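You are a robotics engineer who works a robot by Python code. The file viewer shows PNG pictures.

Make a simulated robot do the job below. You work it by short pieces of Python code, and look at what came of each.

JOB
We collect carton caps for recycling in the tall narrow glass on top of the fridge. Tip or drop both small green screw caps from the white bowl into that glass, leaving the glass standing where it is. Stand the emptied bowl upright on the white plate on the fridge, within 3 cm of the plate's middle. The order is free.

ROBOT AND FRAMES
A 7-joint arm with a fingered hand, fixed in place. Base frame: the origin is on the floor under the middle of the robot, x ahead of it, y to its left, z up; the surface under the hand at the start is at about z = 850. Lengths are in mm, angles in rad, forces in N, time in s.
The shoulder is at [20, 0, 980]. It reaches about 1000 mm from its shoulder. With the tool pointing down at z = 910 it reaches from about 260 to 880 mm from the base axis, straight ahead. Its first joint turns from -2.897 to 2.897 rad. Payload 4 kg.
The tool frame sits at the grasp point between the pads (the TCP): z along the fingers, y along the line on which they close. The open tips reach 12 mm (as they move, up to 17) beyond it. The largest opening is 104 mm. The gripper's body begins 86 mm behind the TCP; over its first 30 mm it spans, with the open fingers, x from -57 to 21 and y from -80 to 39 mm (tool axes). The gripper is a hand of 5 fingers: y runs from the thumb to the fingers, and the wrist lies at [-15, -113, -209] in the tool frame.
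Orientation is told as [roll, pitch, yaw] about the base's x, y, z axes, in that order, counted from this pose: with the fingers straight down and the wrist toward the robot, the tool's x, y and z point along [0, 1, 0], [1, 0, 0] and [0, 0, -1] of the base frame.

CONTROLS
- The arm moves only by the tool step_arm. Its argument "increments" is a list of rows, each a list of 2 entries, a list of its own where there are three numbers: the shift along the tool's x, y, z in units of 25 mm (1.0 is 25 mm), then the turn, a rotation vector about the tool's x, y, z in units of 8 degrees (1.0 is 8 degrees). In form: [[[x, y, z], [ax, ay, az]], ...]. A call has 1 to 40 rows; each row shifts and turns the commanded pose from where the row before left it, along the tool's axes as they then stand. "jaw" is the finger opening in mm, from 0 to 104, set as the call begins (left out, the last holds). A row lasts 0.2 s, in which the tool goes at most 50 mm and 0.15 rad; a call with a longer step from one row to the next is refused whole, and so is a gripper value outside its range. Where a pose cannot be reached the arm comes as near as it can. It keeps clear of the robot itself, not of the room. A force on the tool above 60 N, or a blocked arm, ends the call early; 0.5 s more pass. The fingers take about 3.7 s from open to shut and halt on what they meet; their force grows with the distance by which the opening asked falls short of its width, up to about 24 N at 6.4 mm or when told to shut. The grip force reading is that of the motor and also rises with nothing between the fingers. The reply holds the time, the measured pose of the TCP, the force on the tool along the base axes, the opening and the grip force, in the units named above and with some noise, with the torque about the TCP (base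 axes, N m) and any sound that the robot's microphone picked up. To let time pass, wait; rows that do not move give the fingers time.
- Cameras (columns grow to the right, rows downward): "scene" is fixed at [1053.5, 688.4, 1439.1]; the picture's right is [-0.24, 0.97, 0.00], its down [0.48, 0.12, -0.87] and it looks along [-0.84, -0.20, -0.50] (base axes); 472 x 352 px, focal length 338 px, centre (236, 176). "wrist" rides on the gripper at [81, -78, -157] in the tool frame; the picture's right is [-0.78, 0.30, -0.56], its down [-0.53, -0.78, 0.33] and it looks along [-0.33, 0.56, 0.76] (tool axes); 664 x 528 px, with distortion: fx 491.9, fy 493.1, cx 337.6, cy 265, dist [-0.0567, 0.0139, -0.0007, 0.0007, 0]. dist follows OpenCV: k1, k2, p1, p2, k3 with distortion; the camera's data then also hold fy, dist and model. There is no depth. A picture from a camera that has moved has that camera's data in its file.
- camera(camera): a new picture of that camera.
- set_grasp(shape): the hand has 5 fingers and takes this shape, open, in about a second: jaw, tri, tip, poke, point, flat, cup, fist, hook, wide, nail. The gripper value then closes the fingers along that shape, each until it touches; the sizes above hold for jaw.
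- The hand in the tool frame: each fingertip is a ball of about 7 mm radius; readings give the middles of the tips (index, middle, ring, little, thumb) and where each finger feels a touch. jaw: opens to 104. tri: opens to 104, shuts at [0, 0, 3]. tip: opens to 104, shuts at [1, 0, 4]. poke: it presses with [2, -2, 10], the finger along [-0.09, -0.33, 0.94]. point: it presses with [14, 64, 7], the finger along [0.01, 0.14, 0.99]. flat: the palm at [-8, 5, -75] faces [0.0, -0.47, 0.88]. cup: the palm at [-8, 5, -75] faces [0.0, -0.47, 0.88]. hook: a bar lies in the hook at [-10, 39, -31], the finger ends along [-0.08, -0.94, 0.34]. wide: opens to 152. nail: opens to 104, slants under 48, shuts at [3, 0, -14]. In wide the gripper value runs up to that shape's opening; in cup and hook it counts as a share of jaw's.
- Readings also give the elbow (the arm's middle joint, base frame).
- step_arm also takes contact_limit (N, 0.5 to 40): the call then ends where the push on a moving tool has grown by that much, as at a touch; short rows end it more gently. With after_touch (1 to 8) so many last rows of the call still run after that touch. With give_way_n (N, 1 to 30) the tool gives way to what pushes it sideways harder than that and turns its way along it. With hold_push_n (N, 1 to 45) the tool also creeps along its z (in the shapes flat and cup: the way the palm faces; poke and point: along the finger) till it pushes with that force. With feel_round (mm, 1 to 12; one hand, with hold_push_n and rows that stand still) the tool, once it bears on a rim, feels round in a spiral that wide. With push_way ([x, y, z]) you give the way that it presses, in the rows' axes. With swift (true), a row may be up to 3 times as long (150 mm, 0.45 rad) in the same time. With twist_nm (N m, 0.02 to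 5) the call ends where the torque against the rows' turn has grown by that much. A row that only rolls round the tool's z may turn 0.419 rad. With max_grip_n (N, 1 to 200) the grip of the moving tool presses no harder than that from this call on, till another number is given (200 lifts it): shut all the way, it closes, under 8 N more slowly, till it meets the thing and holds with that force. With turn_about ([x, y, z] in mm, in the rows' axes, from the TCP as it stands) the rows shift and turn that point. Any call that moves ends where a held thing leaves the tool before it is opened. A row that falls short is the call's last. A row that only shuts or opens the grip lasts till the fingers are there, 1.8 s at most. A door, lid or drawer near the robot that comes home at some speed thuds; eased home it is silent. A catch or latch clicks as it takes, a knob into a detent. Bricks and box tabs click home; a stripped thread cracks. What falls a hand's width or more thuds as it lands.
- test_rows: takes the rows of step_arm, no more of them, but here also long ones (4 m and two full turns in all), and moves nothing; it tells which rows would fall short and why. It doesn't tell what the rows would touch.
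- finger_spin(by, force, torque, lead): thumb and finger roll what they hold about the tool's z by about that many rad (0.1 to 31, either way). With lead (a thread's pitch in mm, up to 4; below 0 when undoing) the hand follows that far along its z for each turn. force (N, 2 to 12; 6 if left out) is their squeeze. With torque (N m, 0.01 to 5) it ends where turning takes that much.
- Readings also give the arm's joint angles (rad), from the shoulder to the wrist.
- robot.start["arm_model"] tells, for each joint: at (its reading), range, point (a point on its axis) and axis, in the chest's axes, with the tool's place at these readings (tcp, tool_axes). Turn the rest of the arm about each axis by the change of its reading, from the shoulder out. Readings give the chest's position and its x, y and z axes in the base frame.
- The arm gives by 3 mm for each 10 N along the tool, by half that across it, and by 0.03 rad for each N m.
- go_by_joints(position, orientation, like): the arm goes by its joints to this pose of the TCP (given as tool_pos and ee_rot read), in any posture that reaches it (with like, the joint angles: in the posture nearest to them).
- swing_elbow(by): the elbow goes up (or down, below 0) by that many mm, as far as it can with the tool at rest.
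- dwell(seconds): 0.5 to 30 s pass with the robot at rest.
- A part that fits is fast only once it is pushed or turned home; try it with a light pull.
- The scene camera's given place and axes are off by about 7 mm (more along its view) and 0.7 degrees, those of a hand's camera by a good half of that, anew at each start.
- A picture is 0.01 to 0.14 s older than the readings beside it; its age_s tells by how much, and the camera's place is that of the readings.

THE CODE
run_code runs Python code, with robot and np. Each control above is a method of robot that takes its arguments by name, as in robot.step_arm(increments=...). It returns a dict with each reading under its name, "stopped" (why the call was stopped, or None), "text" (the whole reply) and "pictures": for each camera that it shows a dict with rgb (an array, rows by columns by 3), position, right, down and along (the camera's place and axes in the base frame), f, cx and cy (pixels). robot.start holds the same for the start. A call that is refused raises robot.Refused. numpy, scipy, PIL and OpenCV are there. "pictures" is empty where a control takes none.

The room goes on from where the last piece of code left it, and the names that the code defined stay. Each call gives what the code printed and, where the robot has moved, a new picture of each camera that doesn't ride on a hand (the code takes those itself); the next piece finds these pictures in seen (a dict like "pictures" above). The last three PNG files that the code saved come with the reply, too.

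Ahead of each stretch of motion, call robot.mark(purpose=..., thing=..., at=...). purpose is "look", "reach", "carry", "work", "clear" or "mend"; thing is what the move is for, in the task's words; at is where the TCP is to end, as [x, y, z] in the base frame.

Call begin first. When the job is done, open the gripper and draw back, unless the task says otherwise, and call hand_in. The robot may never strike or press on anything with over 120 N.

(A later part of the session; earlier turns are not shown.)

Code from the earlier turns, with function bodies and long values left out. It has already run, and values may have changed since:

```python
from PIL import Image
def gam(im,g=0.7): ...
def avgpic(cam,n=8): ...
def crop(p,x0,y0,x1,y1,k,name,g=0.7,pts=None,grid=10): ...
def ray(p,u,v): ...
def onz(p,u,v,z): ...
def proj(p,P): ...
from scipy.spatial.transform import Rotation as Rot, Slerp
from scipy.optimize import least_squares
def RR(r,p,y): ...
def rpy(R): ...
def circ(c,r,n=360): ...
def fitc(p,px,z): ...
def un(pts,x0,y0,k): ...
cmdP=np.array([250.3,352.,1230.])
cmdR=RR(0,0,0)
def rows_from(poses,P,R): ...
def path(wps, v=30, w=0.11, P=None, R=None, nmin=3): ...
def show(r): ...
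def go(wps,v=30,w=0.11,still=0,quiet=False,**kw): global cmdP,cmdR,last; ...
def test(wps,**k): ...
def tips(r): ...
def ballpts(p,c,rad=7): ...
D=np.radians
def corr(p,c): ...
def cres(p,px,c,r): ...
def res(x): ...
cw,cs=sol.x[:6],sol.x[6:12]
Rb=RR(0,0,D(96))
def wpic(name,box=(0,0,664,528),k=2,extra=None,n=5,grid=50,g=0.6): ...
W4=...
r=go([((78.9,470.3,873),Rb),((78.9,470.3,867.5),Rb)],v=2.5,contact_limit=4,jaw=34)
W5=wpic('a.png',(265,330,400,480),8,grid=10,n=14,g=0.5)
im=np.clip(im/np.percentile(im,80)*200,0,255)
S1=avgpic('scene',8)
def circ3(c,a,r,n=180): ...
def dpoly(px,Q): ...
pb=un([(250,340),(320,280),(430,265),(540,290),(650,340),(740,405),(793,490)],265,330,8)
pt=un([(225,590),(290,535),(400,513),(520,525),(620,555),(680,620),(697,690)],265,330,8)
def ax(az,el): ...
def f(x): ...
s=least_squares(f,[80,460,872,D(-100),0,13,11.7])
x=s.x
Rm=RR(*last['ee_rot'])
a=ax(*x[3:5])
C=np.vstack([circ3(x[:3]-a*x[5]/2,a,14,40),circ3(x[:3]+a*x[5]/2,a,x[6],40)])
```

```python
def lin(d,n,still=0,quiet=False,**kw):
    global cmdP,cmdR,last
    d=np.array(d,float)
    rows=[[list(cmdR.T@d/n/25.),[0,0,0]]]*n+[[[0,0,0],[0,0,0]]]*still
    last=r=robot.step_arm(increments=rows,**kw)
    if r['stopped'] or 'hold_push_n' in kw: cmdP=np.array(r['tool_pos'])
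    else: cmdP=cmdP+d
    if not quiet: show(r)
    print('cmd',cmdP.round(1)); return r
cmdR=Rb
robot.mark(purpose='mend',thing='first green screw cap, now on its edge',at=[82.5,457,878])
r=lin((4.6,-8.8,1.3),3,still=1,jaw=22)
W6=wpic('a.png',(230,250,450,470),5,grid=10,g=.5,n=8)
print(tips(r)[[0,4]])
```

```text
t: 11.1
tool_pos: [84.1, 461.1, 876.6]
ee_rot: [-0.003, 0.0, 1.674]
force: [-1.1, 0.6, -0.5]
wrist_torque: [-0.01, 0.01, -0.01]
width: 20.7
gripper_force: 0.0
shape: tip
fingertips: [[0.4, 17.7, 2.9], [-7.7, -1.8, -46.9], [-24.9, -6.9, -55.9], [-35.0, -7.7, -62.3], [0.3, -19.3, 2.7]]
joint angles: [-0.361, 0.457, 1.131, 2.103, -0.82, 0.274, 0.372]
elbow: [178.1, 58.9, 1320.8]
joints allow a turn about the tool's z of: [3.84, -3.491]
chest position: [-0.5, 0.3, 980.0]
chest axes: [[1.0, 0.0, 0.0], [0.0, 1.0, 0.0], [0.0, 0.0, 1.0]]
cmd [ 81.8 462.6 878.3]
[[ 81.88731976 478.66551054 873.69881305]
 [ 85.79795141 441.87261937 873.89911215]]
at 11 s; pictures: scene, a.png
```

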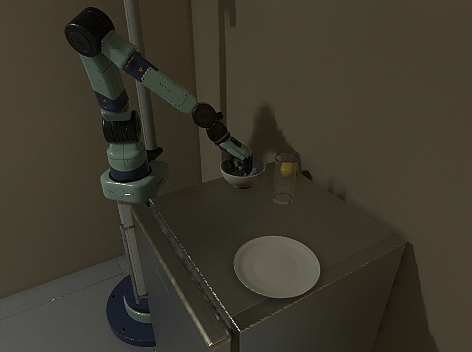

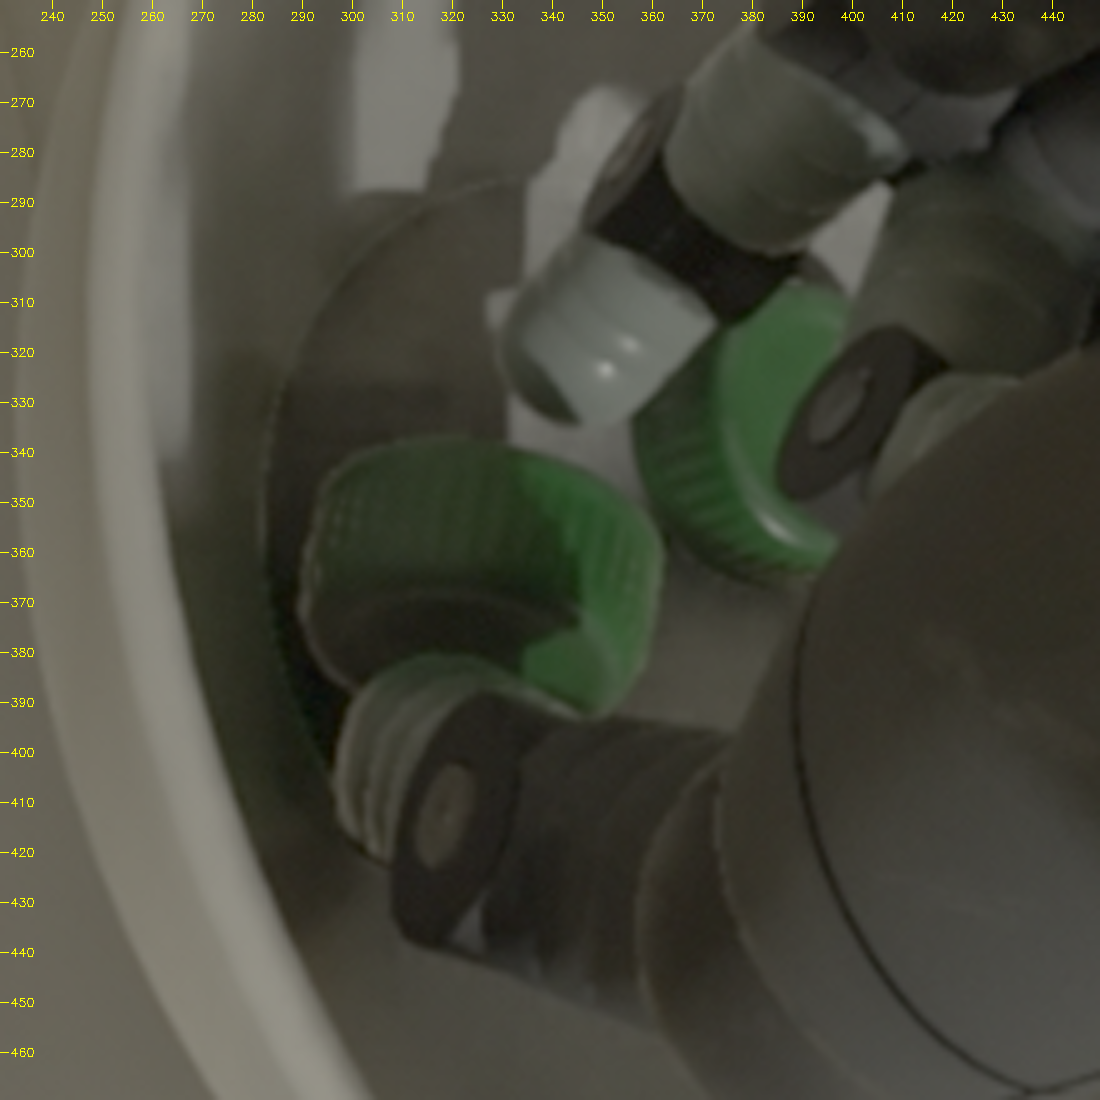

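```python
r=lin((0.3,-2.5,0.3),2,still=3,jaw=0,max_grip_n=5)
W7=wpic('a.png',(230,250,450,470),5,grid=10,g=.5,n=8)
print(tips(r)[[0,4]])
```

```text
t: 12.8
tool_pos: [83.1, 459.6, 877.7]
ee_rot: [-0.003, 0.0, 1.674]
force: [0.1, -0.7, 0.5]
mean force: [-0.05, -0.2, 0.19]
wrist_torque: [0.04, 0.03, 0.01]
width: 0.0
gripper_force: 4.2
shape: tip
fingertips: [[2.0, 3.4, 3.7], [-7.7, -3.7, -52.3], [-24.8, -7.6, -60.4], [-35.6, -7.5, -65.8], [0.0, -12.0, 5.1]]
touch: [[1.4, 1.1, -3.8], -, -, -, [0.9, -7.9, -4.0]]
joint angles: [-0.349, 0.454, 1.143, 2.108, -0.813, 0.276, 0.368]
elbow: [177.0, 55.1, 1322.4]
joints allow a turn about the tool's z of: [3.84, -3.491]
chest position: [-0.5, 0.3, 980.0]
chest axes: [[1.0, 0.0, 0.0], [0.0, 1.0, 0.0], [0.0, 0.0, 1.0]]
cmd [ 82.1 460.1 878.6]
[[ 80.77142149 462.77701269 873.99401666]
 [ 84.35146537 447.6654255  872.60002295]]
at 13 s; pictures: scene, a.png
```

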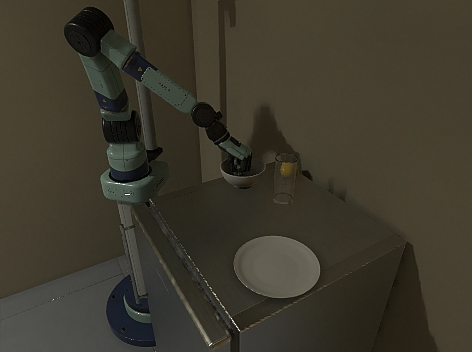

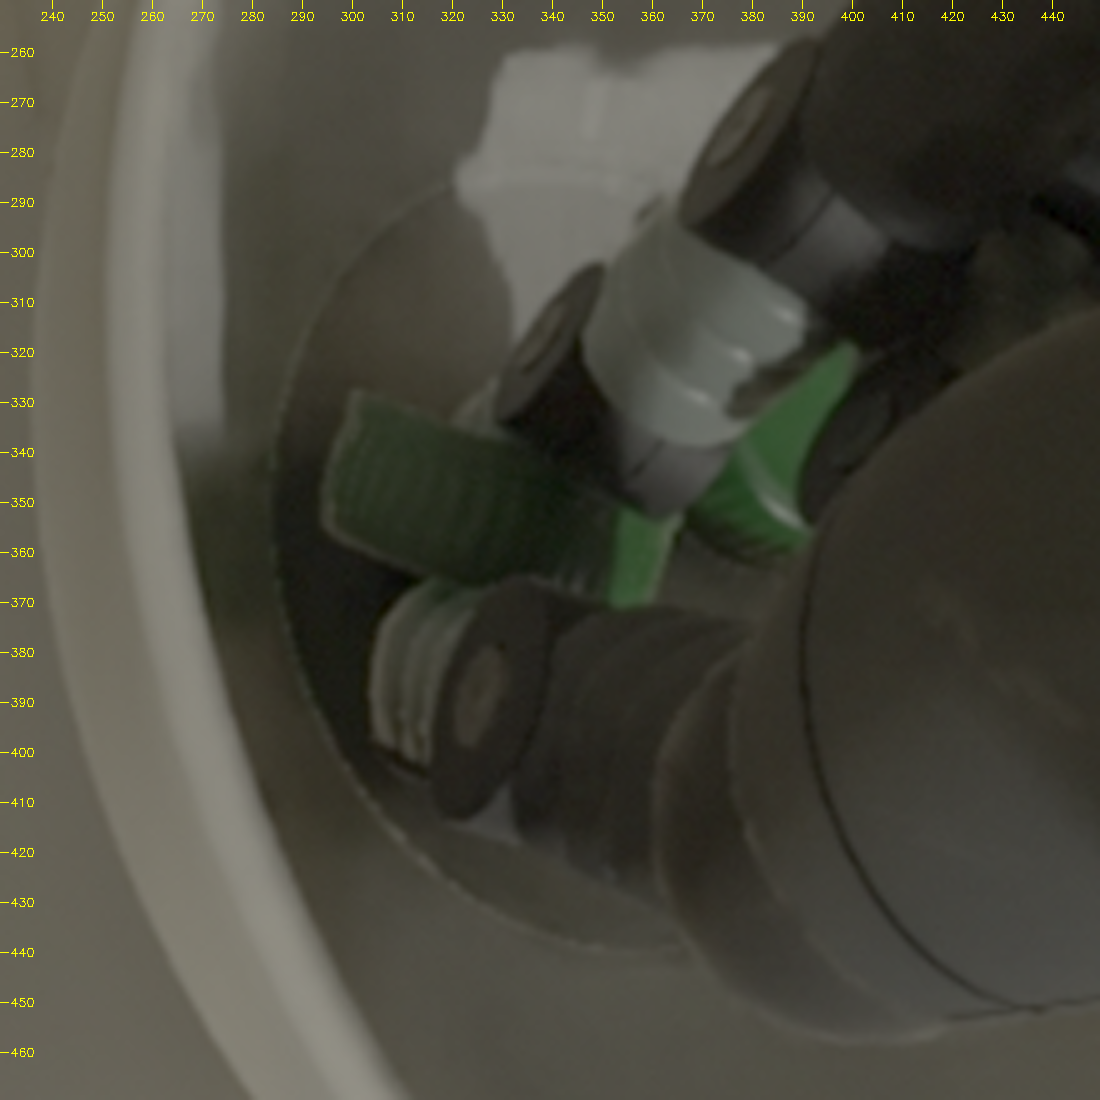

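```python
robot.mark(purpose='carry',thing='first green screw cap to the tall narrow glass',at=[169,621,1012])
r=go([((92,474,945),RR(0,0,D(98)))],v=16)
W8=wpic('a.png',(230,250,450,470),5,grid=10,g=.5,n=6)
crop(W8,0,0,664,528,2,'b.png',grid=50,pts=np.vstack([proj(W8,e) for e in [circ((99.2,473.9,858),35.2,80),circ((99.2,473.9,916.3),75.7,160),circ((107.4,492.9,867.5),12.7,30),circ((169.6,619.4,999.8),32.4,80)]]))
```

```text
t: 14.9
tool_pos: [94.7, 471.9, 946.0]
ee_rot: [0.001, 0.001, 1.709]
force: [0.5, -0.2, -0.6]
wrist_torque: [-0.01, -0.01, 0.0]
width: 0.0
gripper_force: 4.8
shape: tip
fingertips: [[2.0, 3.4, 3.7], [-8.1, -3.3, -57.0], [-24.7, -5.1, -64.0], [-36.3, -6.3, -68.4], [0.0, -12.0, 5.1]]
touch: [[1.5, 0.8, -2.9], -, -, -, [0.8, -8.3, -4.4]]
joint angles: [-0.138, 0.508, 1.429, 1.984, -0.674, 0.504, 0.175]
elbow: [203.2, 25.7, 1312.7]
joints allow a turn about the tool's z of: [3.665, -3.142]
chest position: [-0.5, 0.3, 980.0]
chest axes: [[1.0, 0.0, 0.0], [0.0, 1.0, 0.0], [0.0, 0.0, 1.0]]
cmd [ 92. 474. 945.] [0.   0.   1.71] rows 7 stopped None
at 15 s; pictures: scene, a.png, b.png
```

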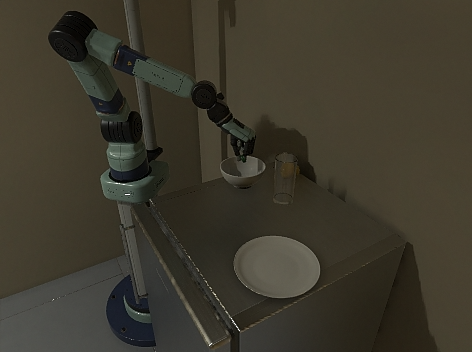

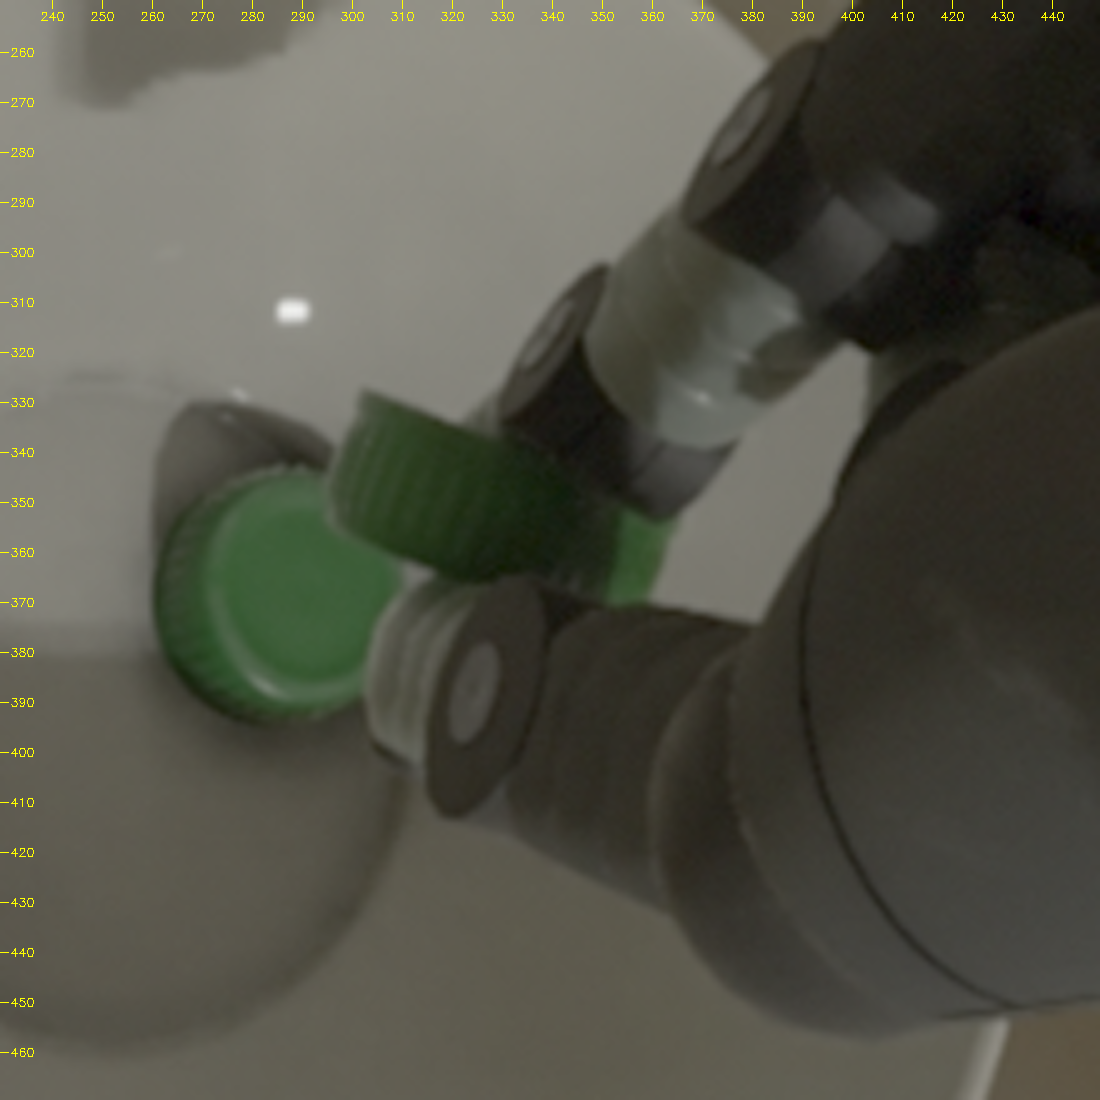

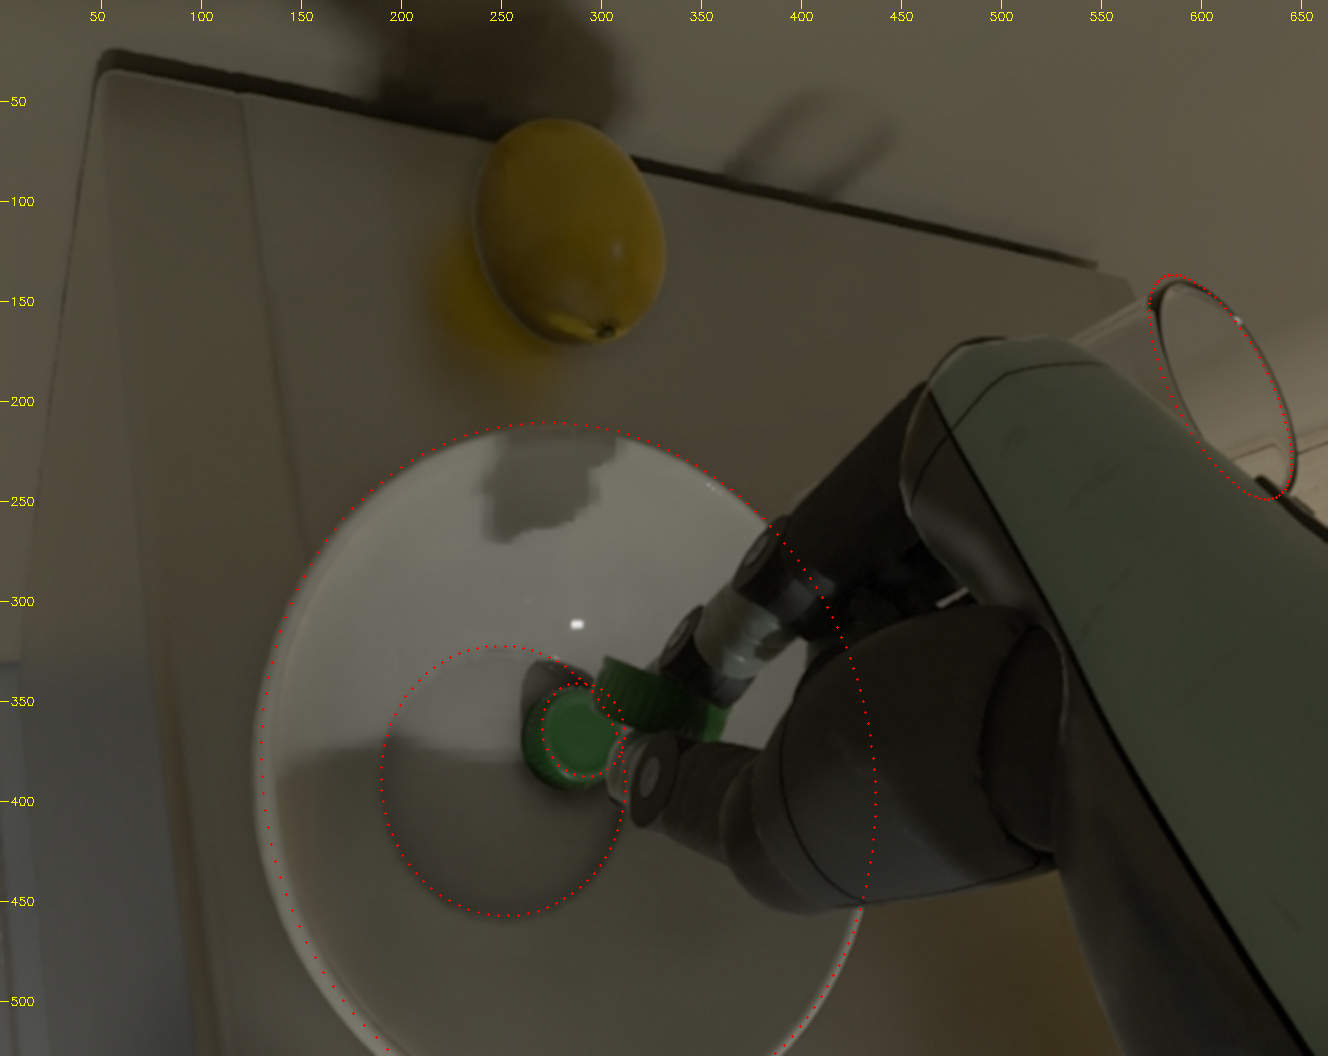

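```python
wp=[((108,508,1015),RR(0,0,D(106))),((140,575,1042),RR(0,0,D(114))),((166.5,623,1030),RR(0,0,D(120)))]
test(wp,v=26)
r=go(wp,v=26)
W9=wpic('a.png',(200,240,440,480),5,grid=10,g=.6,n=6,extra=[circ((169.6,619.4,999.8),32.4,80)])
S1=avgpic('scene',6); crop(S1,245,110,325,210,10,'c.png',pts=proj(corr(S1,cs),circ((169.6,619.4,999.8),32.4,30)))
```

```text
every row is in reach
fingertips at the last pose, as now bent (base frame): [[164.0, 624.0, 1025.0], [176.0, 623.0, 1086.0], [192.0, 630.0, 1093.0], [203.0, 635.0, 1098.0], [174.0, 611.0, 1025.0]]
t: 17.6
tool_pos: [166.9, 621.9, 1030.5]
ee_rot: [0.002, -0.003, 2.097]
force: [-0.5, 0.9, 0.1]
wrist_torque: [-0.05, -0.02, 0.02]
width: 0.0
gripper_force: 5.0
shape: tip
fingertips: [[2.0, 3.4, 3.7], [-8.1, -3.3, -57.0], [-24.7, -5.1, -64.0], [-36.3, -6.3, -68.4], [0.7, -11.5, 4.4]]
touch: [[2.4, 1.2, -4.6], -, -, -, [2.0, -7.5, -4.1]]
joint angles: [-0.529, 0.958, 1.428, 1.189, -0.691, 1.08, -0.44]
elbow: [288.1, 155.7, 1198.0]
joints allow a turn about the tool's z of: [2.618, -1.047]
chest position: [-0.5, 0.3, 980.0]
chest axes: [[1.0, 0.0, 0.0], [0.0, 1.0, 0.0], [0.0, 0.0, 1.0]]
cmd [ 166.5  623.  1030. ] [0.    0.    2.094] rows 11 stopped None
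at 18 s; pictures: scene, a.png, c.png
```

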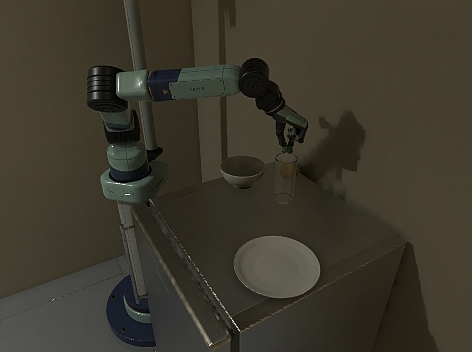

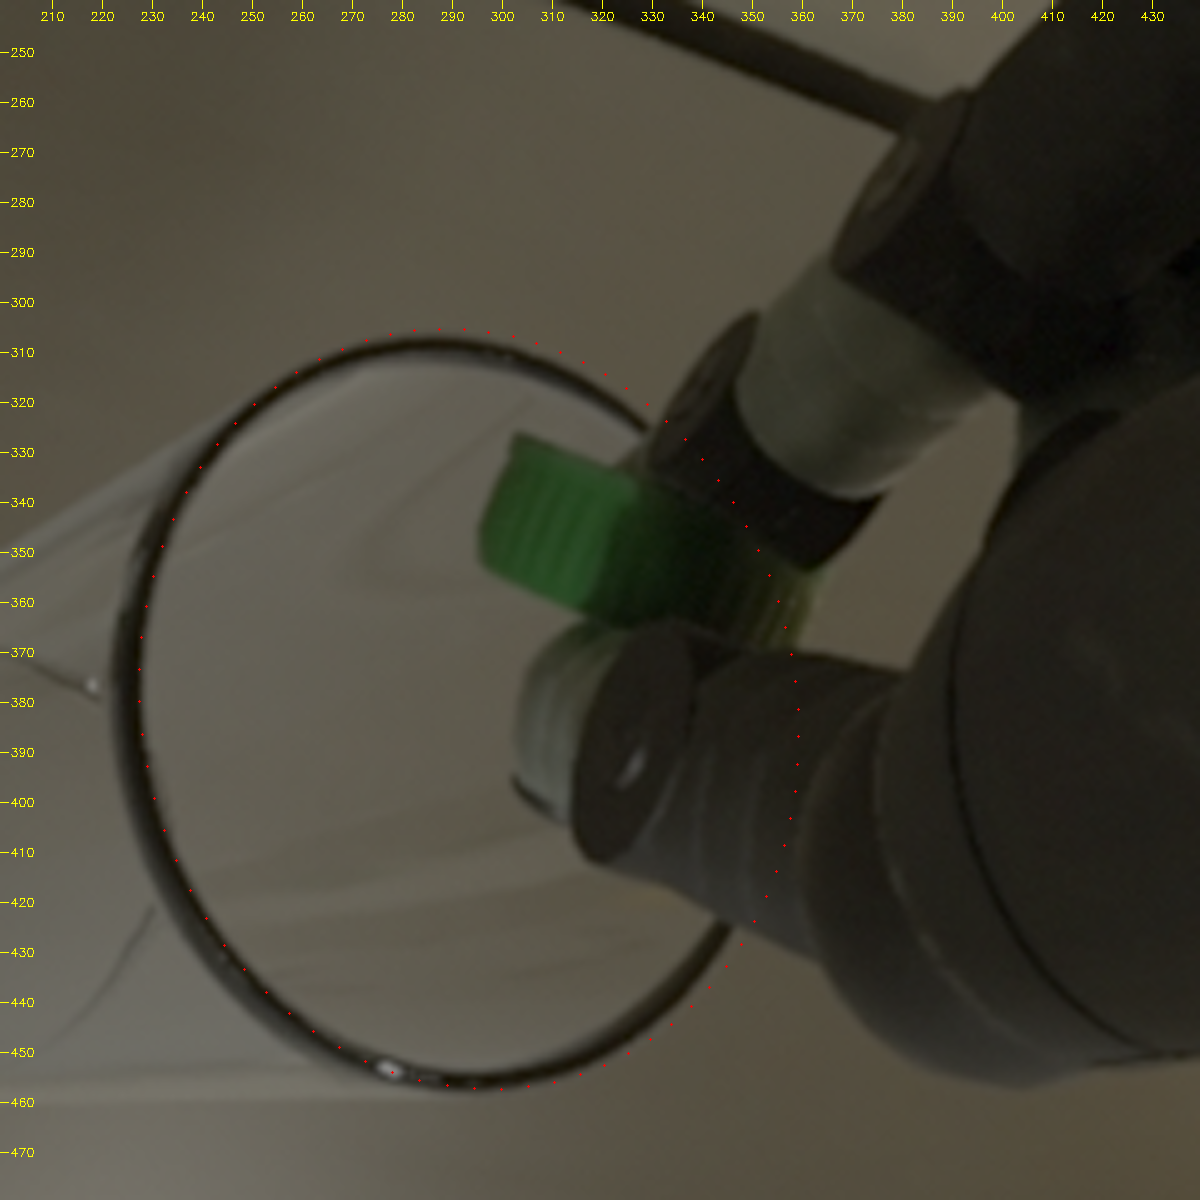

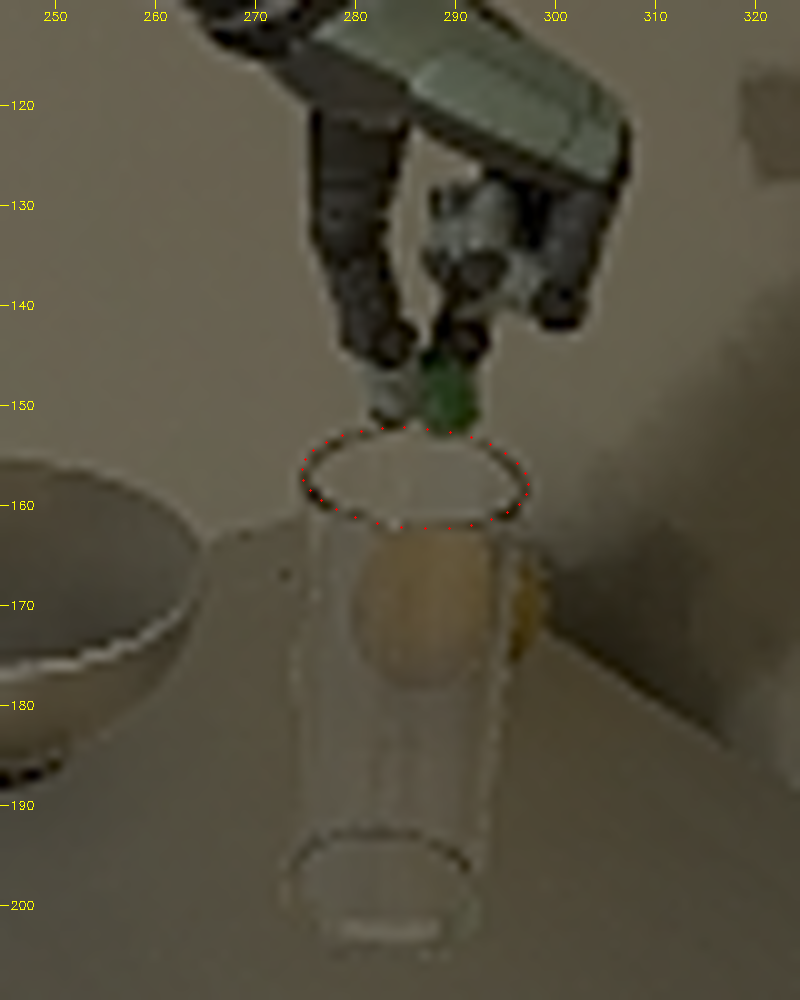

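```python
r=go([((169.5,617.5,1013),cmdR)],v=8,quiet=True); print(r['tool_pos'],r['force'])
robot.mark(purpose='clear',thing='first green screw cap',at=[169.5,617.5,1013])
r=lin((0,0,0),1,jaw=34)
W10=wpic('a.png',(100,240,440,528),3,grid=20,g=.6,n=4)
S1=avgpic('scene',6); crop(S1,245,110,325,210,10,'c.png')
```

```text
cmd [ 169.5  617.5 1013. ] [0.    0.    2.094] rows 5 stopped None
[170.9, 617.2, 1012.6] [-0.1, 0.1, -0.5]
t: 20.9
tool_pos: [170.9, 617.3, 1012.8]
ee_rot: [0.0, -0.003, 2.095]
force: [0.0, 0.4, 0.5]
mean force: [-0.14, 0.31, 0.28]
wrist_torque: [0.03, 0.02, 0.02]
width: 33.6
gripper_force: 0.2
shape: tip
fingertips: [[-0.3, 24.1, 4.2], [-9.2, -3.9, -47.6], [-25.7, -7.4, -55.5], [-36.7, -8.0, -62.1], [-0.4, -25.4, 3.6]]
touch: [-, -, -, -, [4.1, -28.4, 11.5]]
joint angles: [-0.499, 0.969, 1.421, 1.241, -0.693, 1.04, -0.443]
elbow: [294.1, 149.7, 1194.3]
joints allow a turn about the tool's z of: [2.793, -1.222]
chest position: [-0.5, 0.3, 980.0]
chest axes: [[1.0, 0.0, 0.0], [0.0, 1.0, 0.0], [0.0, 0.0, 1.0]]
heard: thud
cmd [ 169.5  617.5 1013. ]
at 21 s; pictures: scene, a.png, c.png
```

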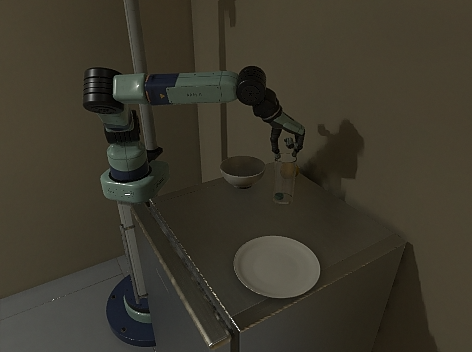

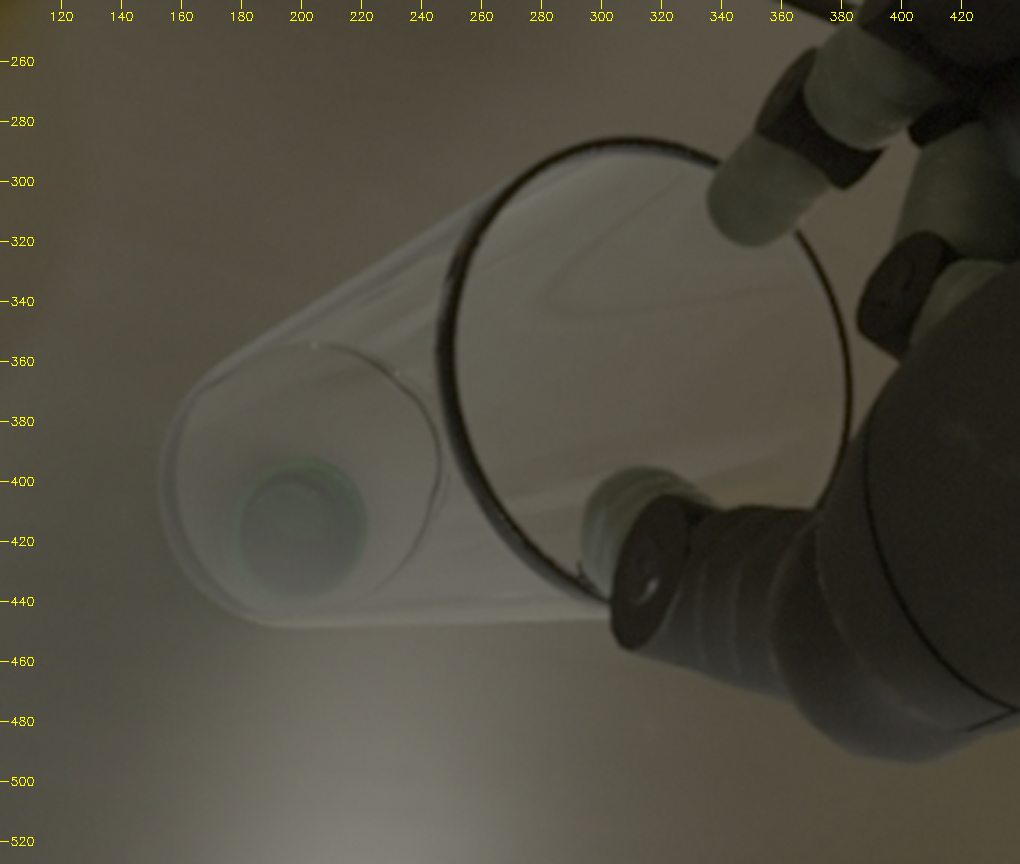

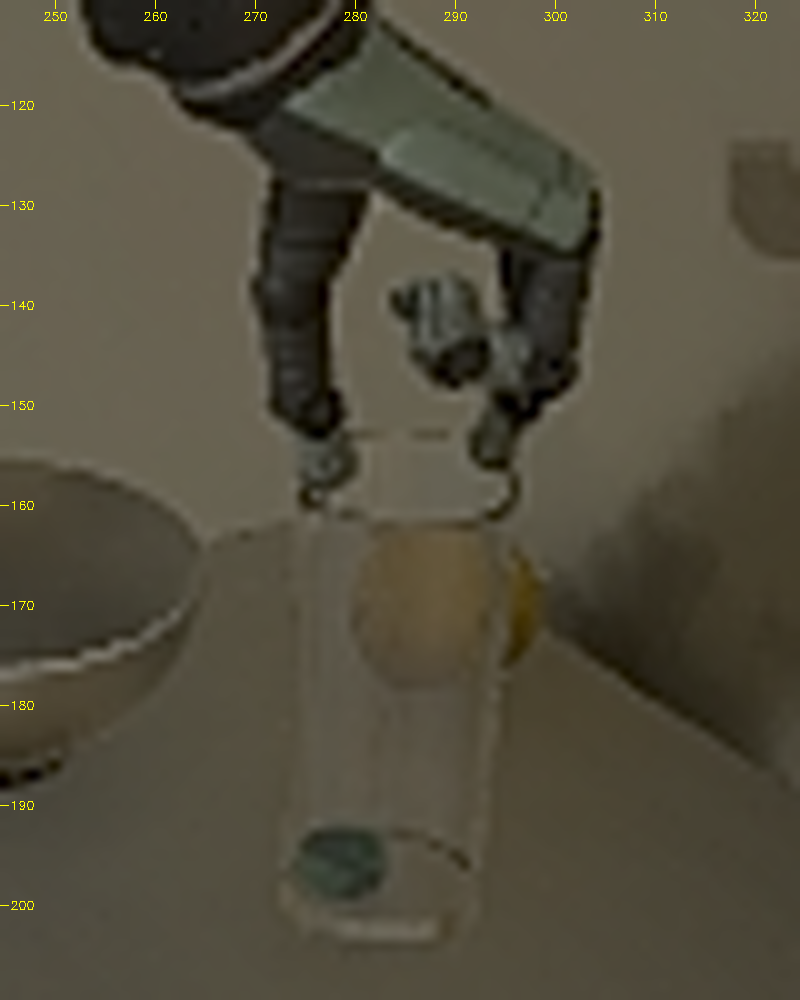

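```python
capA8=un([(203,580),(225,505),(290,470),(345,482),(403,590),(310,703),(245,680),(213,630)],230,250,5)
print(fitc(W8,capA8,868.5))
Ra=RR(0,0,D(150))@Rot.from_rotvec([0,D(-25),0]).as_matrix()
print(Ra.round(2))
A=np.array([106.6,491.8,868.]); PA=A-Ra@np.array([0,-0.5,3.7]); print(PA)
assert (Ra@np.array([-45,38,-38]))[2]>50
def go2(segs,still=0,**kw):
    # several eased/slow segments in one call
    global cmdP,cmdR,last
    P,R=cmdP,cmdR; rows=[]
    for wps,v,w in segs:
        poses,rw=path(wps,v,w,P,R,nmin=1); rows+=rw; P,R=poses[-1]
    last=r=robot.step_arm(increments=rows+[[[0,0,0],[0,0,0]]]*still,**kw)
    if r['stopped']: cmdP=np.array(r['tool_pos']); cmdR=RR(*r['ee_rot'])
    else: cmdP,cmdR=P,R
    show(r); print('cmd',cmdP.round(1),len(rows)); return r
def mix(R1,R2,t): return Slerp([0,1],Rot.from_matrix([R1,R2]))(t).as_matrix()
P1=cmdP+np.array([-1.2,2,8])
wp=[((160,600,1038),mix(cmdR,Ra,.1)),((112,505,1018),mix(cmdR,Ra,.6)),((98,473,945),Ra),(PA-28*Ra[:,2],Ra)]
poses,rows=path(wp,26,.11,P1,cmdR)
rows=rows_from([(cmdP+np.array([-.8,1.4,1.5]),cmdR),(P1,cmdR)],cmdP,cmdR)+rows
print(robot.test_rows(increments=rows)['text'])
for p,R in poses: print(p.round(),(p+R@np.array([0,-28,12])).round(),(p+R@np.array([-50,45,-30])).round())
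```

```text
(array([107.2, 491. ,  12.5]), np.float64(0.3))
[[-0.45 -0.87  0.21]
 [-0.78  0.5   0.37]
 [-0.42  0.   -0.91]]
[105.38514351 490.69580684 871.35333881]
every row is in reach
fingertips at the last pose, as now bent (base frame): [[81.0, 492.0, 892.0], [98.0, 467.0, 942.0], [106.0, 475.0, 957.0], [111.0, 481.0, 967.0], [123.0, 468.0, 893.0]]
[ 166.  614. 1028.] [ 181.  590. 1016.] [ 186.  678. 1059.]
[ 161.  602. 1038.] [ 176.  579. 1025.] [ 178.  666. 1070.]
[ 151.  582. 1037.] [ 168.  560. 1025.] [ 164.  645. 1072.]
[ 139.  558. 1034.] [ 158.  538. 1021.] [ 147.  621. 1071.]
[ 127.  535. 1029.] [ 147.  516. 1016.] [ 129.  597. 1069.]
[ 117.  514. 1023.] [ 138.  497. 1010.] [ 114.  575. 1065.]
[ 110.  500. 1014.] [ 133.  484. 1002.] [ 102.  559. 1058.]
[104. 487. 995.] [129. 473. 983.] [  91.  543. 1041.]
[100. 477. 970.] [125. 465. 958.] [  82.  531. 1017.]
[ 98. 473. 944.] [125. 463. 934.] [ 75. 524. 993.]
[ 98. 475. 921.] [125. 465. 910.] [ 76. 525. 969.]
[ 99. 478. 905.] [126. 468. 894.] [ 76. 529. 953.]
[ 99. 480. 897.] [126. 471. 886.] [ 77. 531. 945.]
at 21 s; pictures: scene
```

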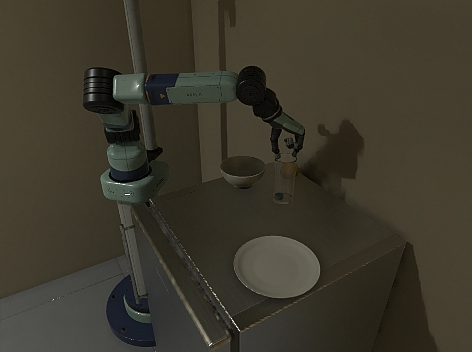

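```python
robot.mark(purpose='reach',thing='second green screw cap',at=[float(v) for v in PA.round()])
last=r=robot.step_arm(increments=rows); show(r)
assert not r['stopped']
cmdP,cmdR=poses[-1]; print(cmdP)
W11=wpic('a.png',(200,250,420,470),5,grid=10,g=.5,n=10,extra=[circ((107.2,491.5,868.5),12.6,40),circ((107.2,491.5,858),14,40)])
crop(W11,0,0,664,528,2,'b.png',grid=50,pts=np.vstack([proj(W11,e) for e in [circ((99.2,473.9,858),35.2,80),circ((99.2,473.9,916.3),75.7,160)]]))
S1=avgpic('scene',8); crop(S1,200,120,305,210,11,'c.png',pts=proj(corr(S1,cs),circ((169.6,619.4,999.8),32.4,30)))
```

```text
t: 24.5
tool_pos: [100.7, 476.8, 895.9]
ee_rot: [-0.434, -0.003, 2.617]
force: [1.2, -0.1, 0.0]
wrist_torque: [0.03, 0.01, 0.04]
width: 34.2
gripper_force: 0.1
shape: tip
fingertips: [[0.1, 25.1, 3.8], [-9.2, -3.9, -47.6], [-25.7, -7.4, -55.5], [-36.7, -8.0, -62.1], [-0.4, -25.4, 3.6]]
joint angles: [-0.099, 0.981, 1.555, 2.037, -0.967, 0.545, -0.75]
elbow: [333.8, 31.1, 1191.1]
joints allow a turn about the tool's z of: [6.283, -2.967]
chest position: [-0.5, 0.3, 980.0]
chest axes: [[1.0, 0.0, 0.0], [0.0, 1.0, 0.0], [0.0, 0.0, 1.0]]
[ 99.46848785 480.44785862 896.72995685]
at 25 s; pictures: scene, a.png, b.png, c.png
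```

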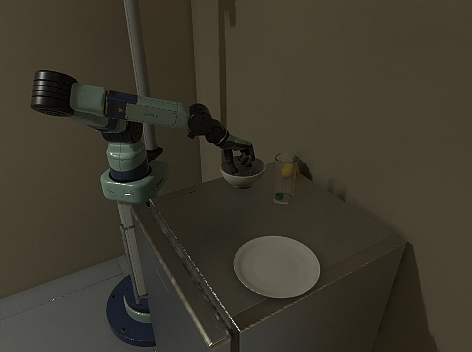

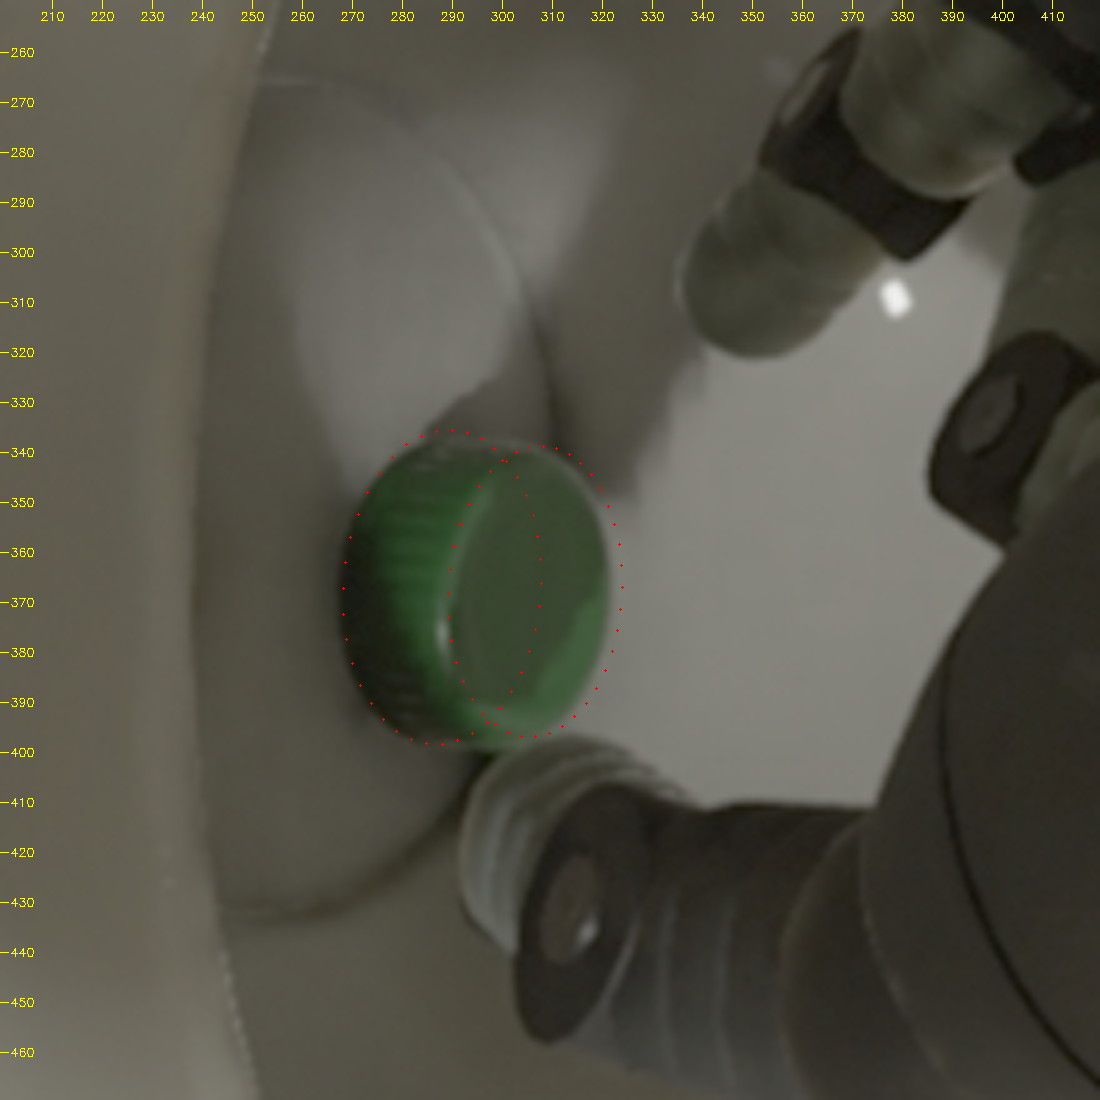

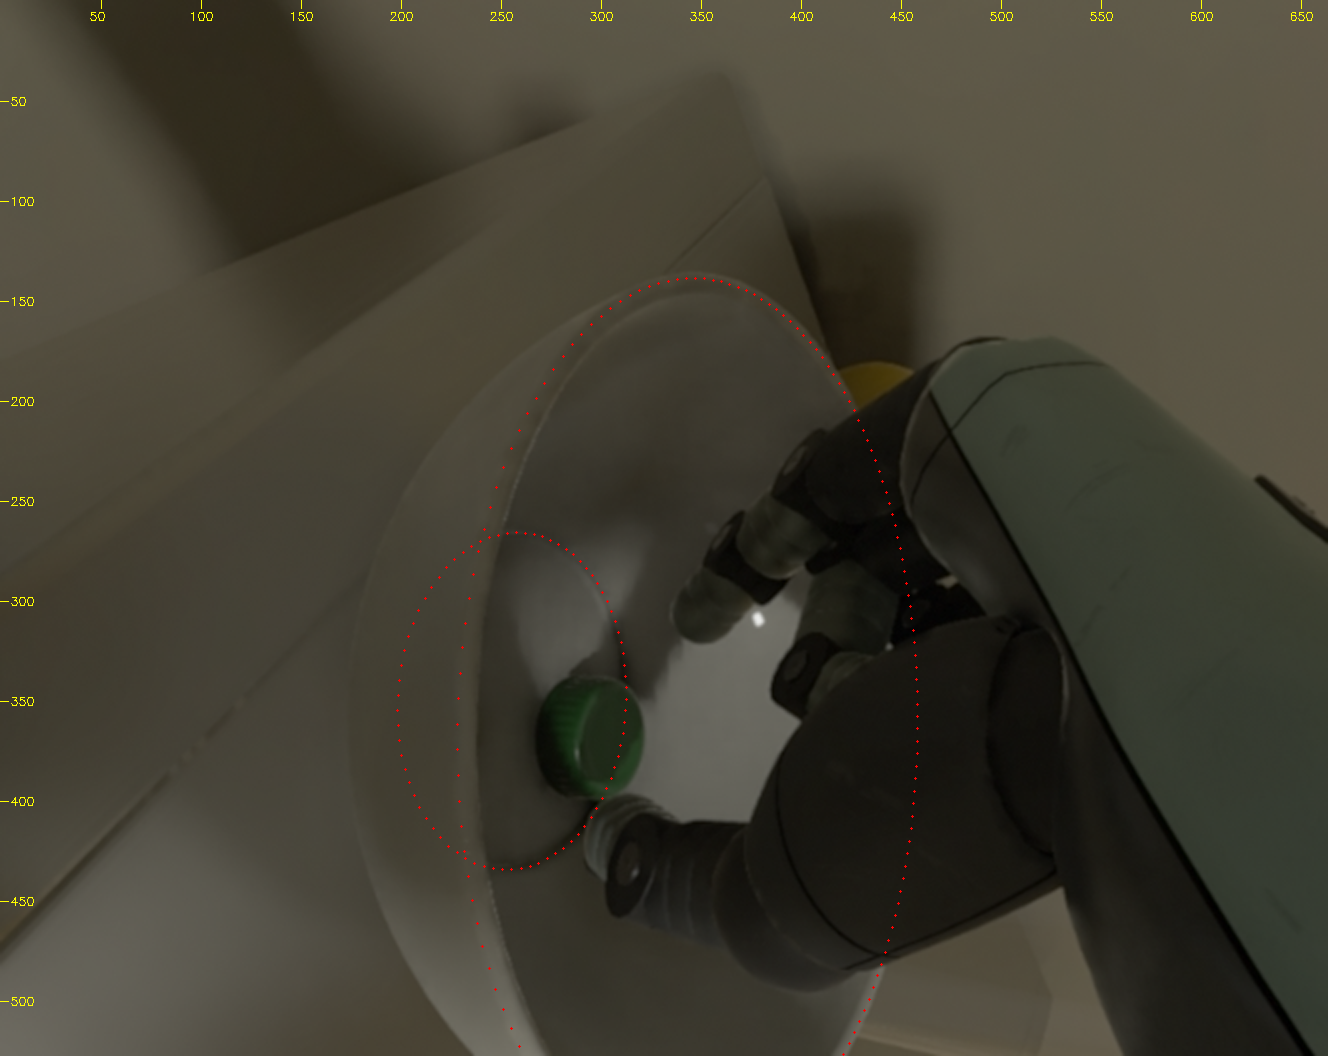

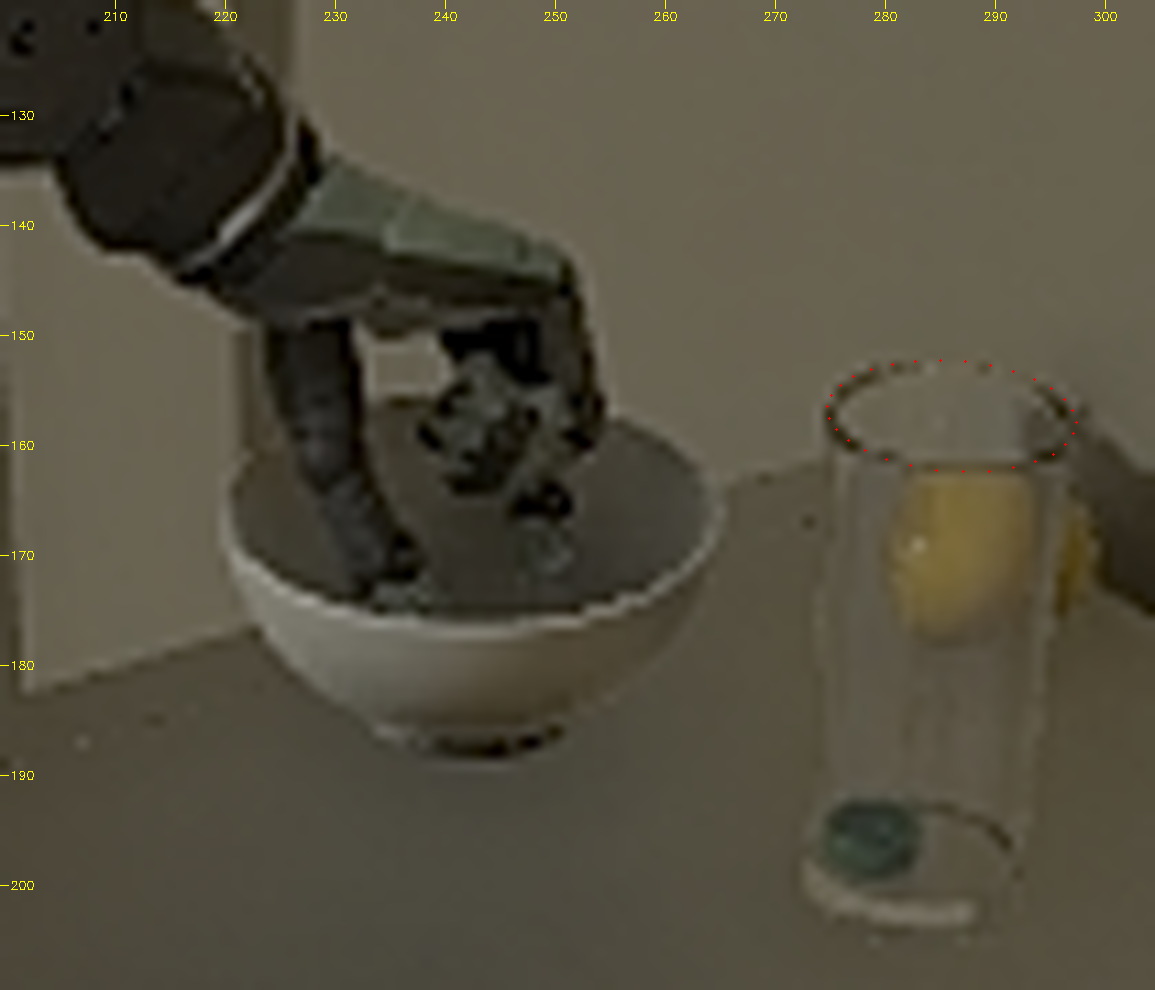

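```python
A=np.array([107.0,490.2,868.]); PA=A-Ra@np.array([0,-0.5,3.7])
off=np.array([1.2,-2.6,-0.6])
r=go([(PA-off-3.0*Ra[:,2],Ra)],v=5,contact_limit=2.5)
W12=wpic('a.png',(220,250,440,470),5,grid=10,g=.5,n=10,extra=[circ((107.3,490.8,868.3),12.6,40),circ((107.3,490.8,858),14,40)])
print(tips(r)[[0,4]],tips(r)[[0,4]].mean(0))
```

```text
t: 26.5
tool_pos: [105.1, 488.7, 873.7]
ee_rot: [-0.434, -0.003, 2.617]
force: [0.5, 0.0, 0.7]
wrist_torque: [-0.01, 0.03, 0.0]
width: 34.2
gripper_force: 0.0
shape: tip
fingertips: [[0.1, 25.1, 3.8], [-9.2, -3.9, -47.6], [-25.7, -7.4, -55.5], [-36.7, -8.0, -62.1], [-0.4, -25.4, 3.6]]
touch: [[2.8, 27.2, 13.1], -, -, -, -]
joint angles: [-0.15, 1.004, 1.477, 2.016, -1.004, 0.501, -0.754]
elbow: [337.8, 47.9, 1180.5]
joints allow a turn about the tool's z of: [6.283, -2.967]
chest position: [-0.5, 0.3, 980.0]
chest axes: [[1.0, 0.0, 0.0], [0.0, 1.0, 0.0], [0.0, 0.0, 1.0]]
cmd [104.  490.6 874.7] [-0.436  0.     2.618] rows 7 stopped None
[[ 84.12117125 502.58129462 870.28555946]
 [128.01624795 477.60721721 870.52576779]] [106.0687096  490.09425591 870.40566362]
at 27 s; pictures: scene, a.png
```

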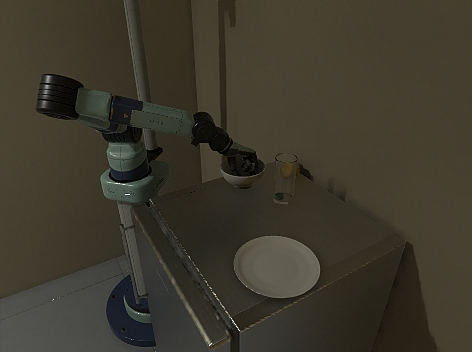

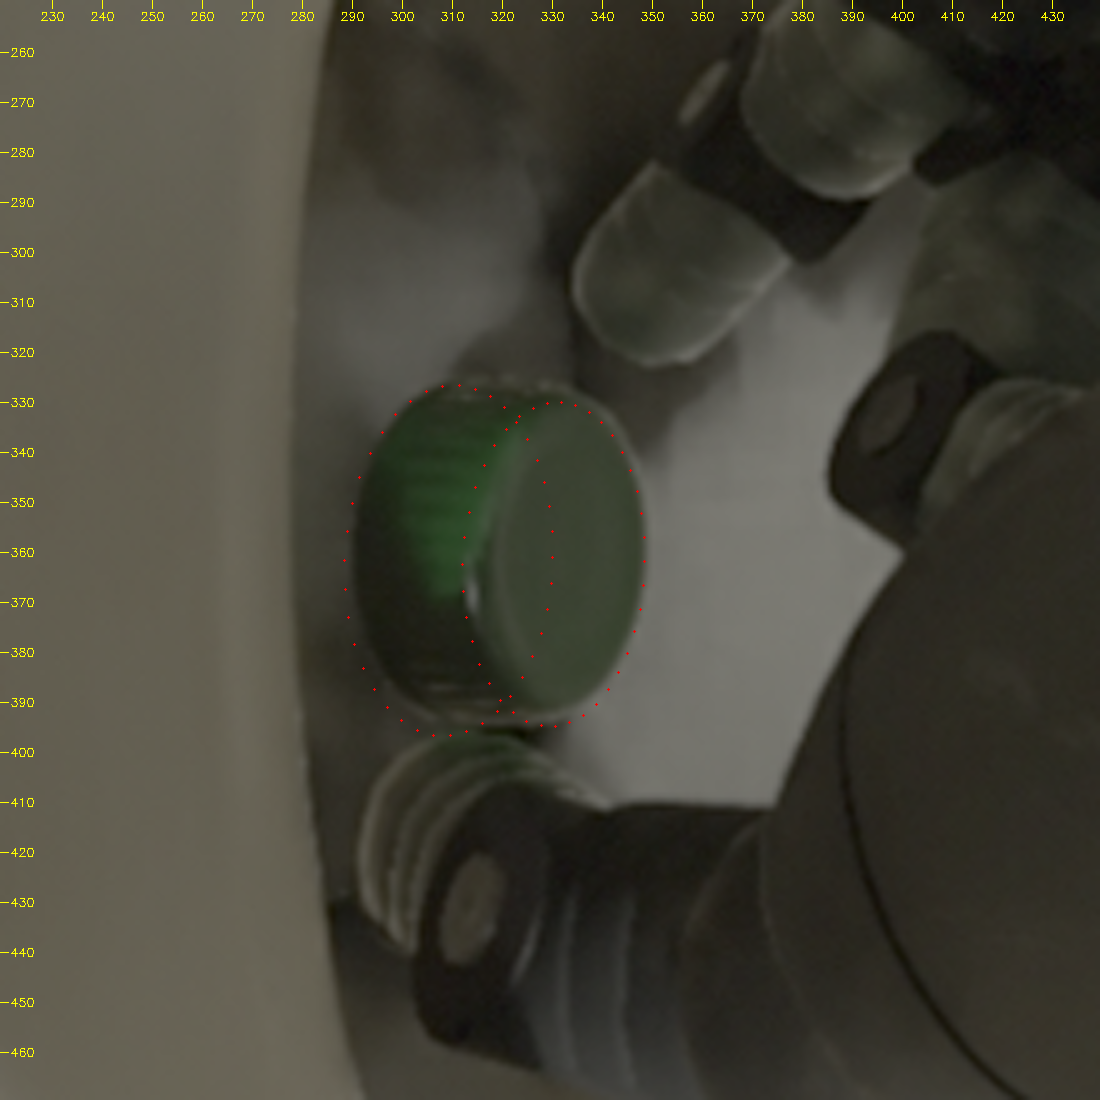

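```python
r=lin((0.4,0.6,-1.3),2,still=2,jaw=16,max_grip_n=5)
W13=wpic('a.png',(220,250,440,470),5,grid=10,g=.5,n=10)
```

```text
t: 28.1
tool_pos: [104.9, 488.7, 872.9]
ee_rot: [-0.434, -0.003, 2.617]
force: [-0.4, -0.4, 1.0]
mean force: [0.61, -0.43, 1.26]
wrist_torque: [0.03, -0.03, -0.02]
width: 20.7
gripper_force: 5.0
shape: tip
fingertips: [[-0.6, 17.5, 3.6], [-9.0, -3.3, -53.8], [-24.4, -7.4, -62.8], [-35.8, -6.2, -67.7], [0.5, -19.7, 2.9]]
touch: [[-1.3, 11.6, 5.4], -, -, -, [-0.2, -15.9, 3.8]]
joint angles: [-0.15, 1.004, 1.475, 2.016, -1.005, 0.499, -0.754]
elbow: [337.8, 47.9, 1180.5]
joints allow a turn about the tool's z of: [6.283, -2.967]
chest position: [-0.5, 0.3, 980.0]
chest axes: [[1.0, 0.0, 0.0], [0.0, 1.0, 0.0], [0.0, 0.0, 1.0]]
cmd [104.4 491.2 873.4]
at 28 s; pictures: scene, a.png
```

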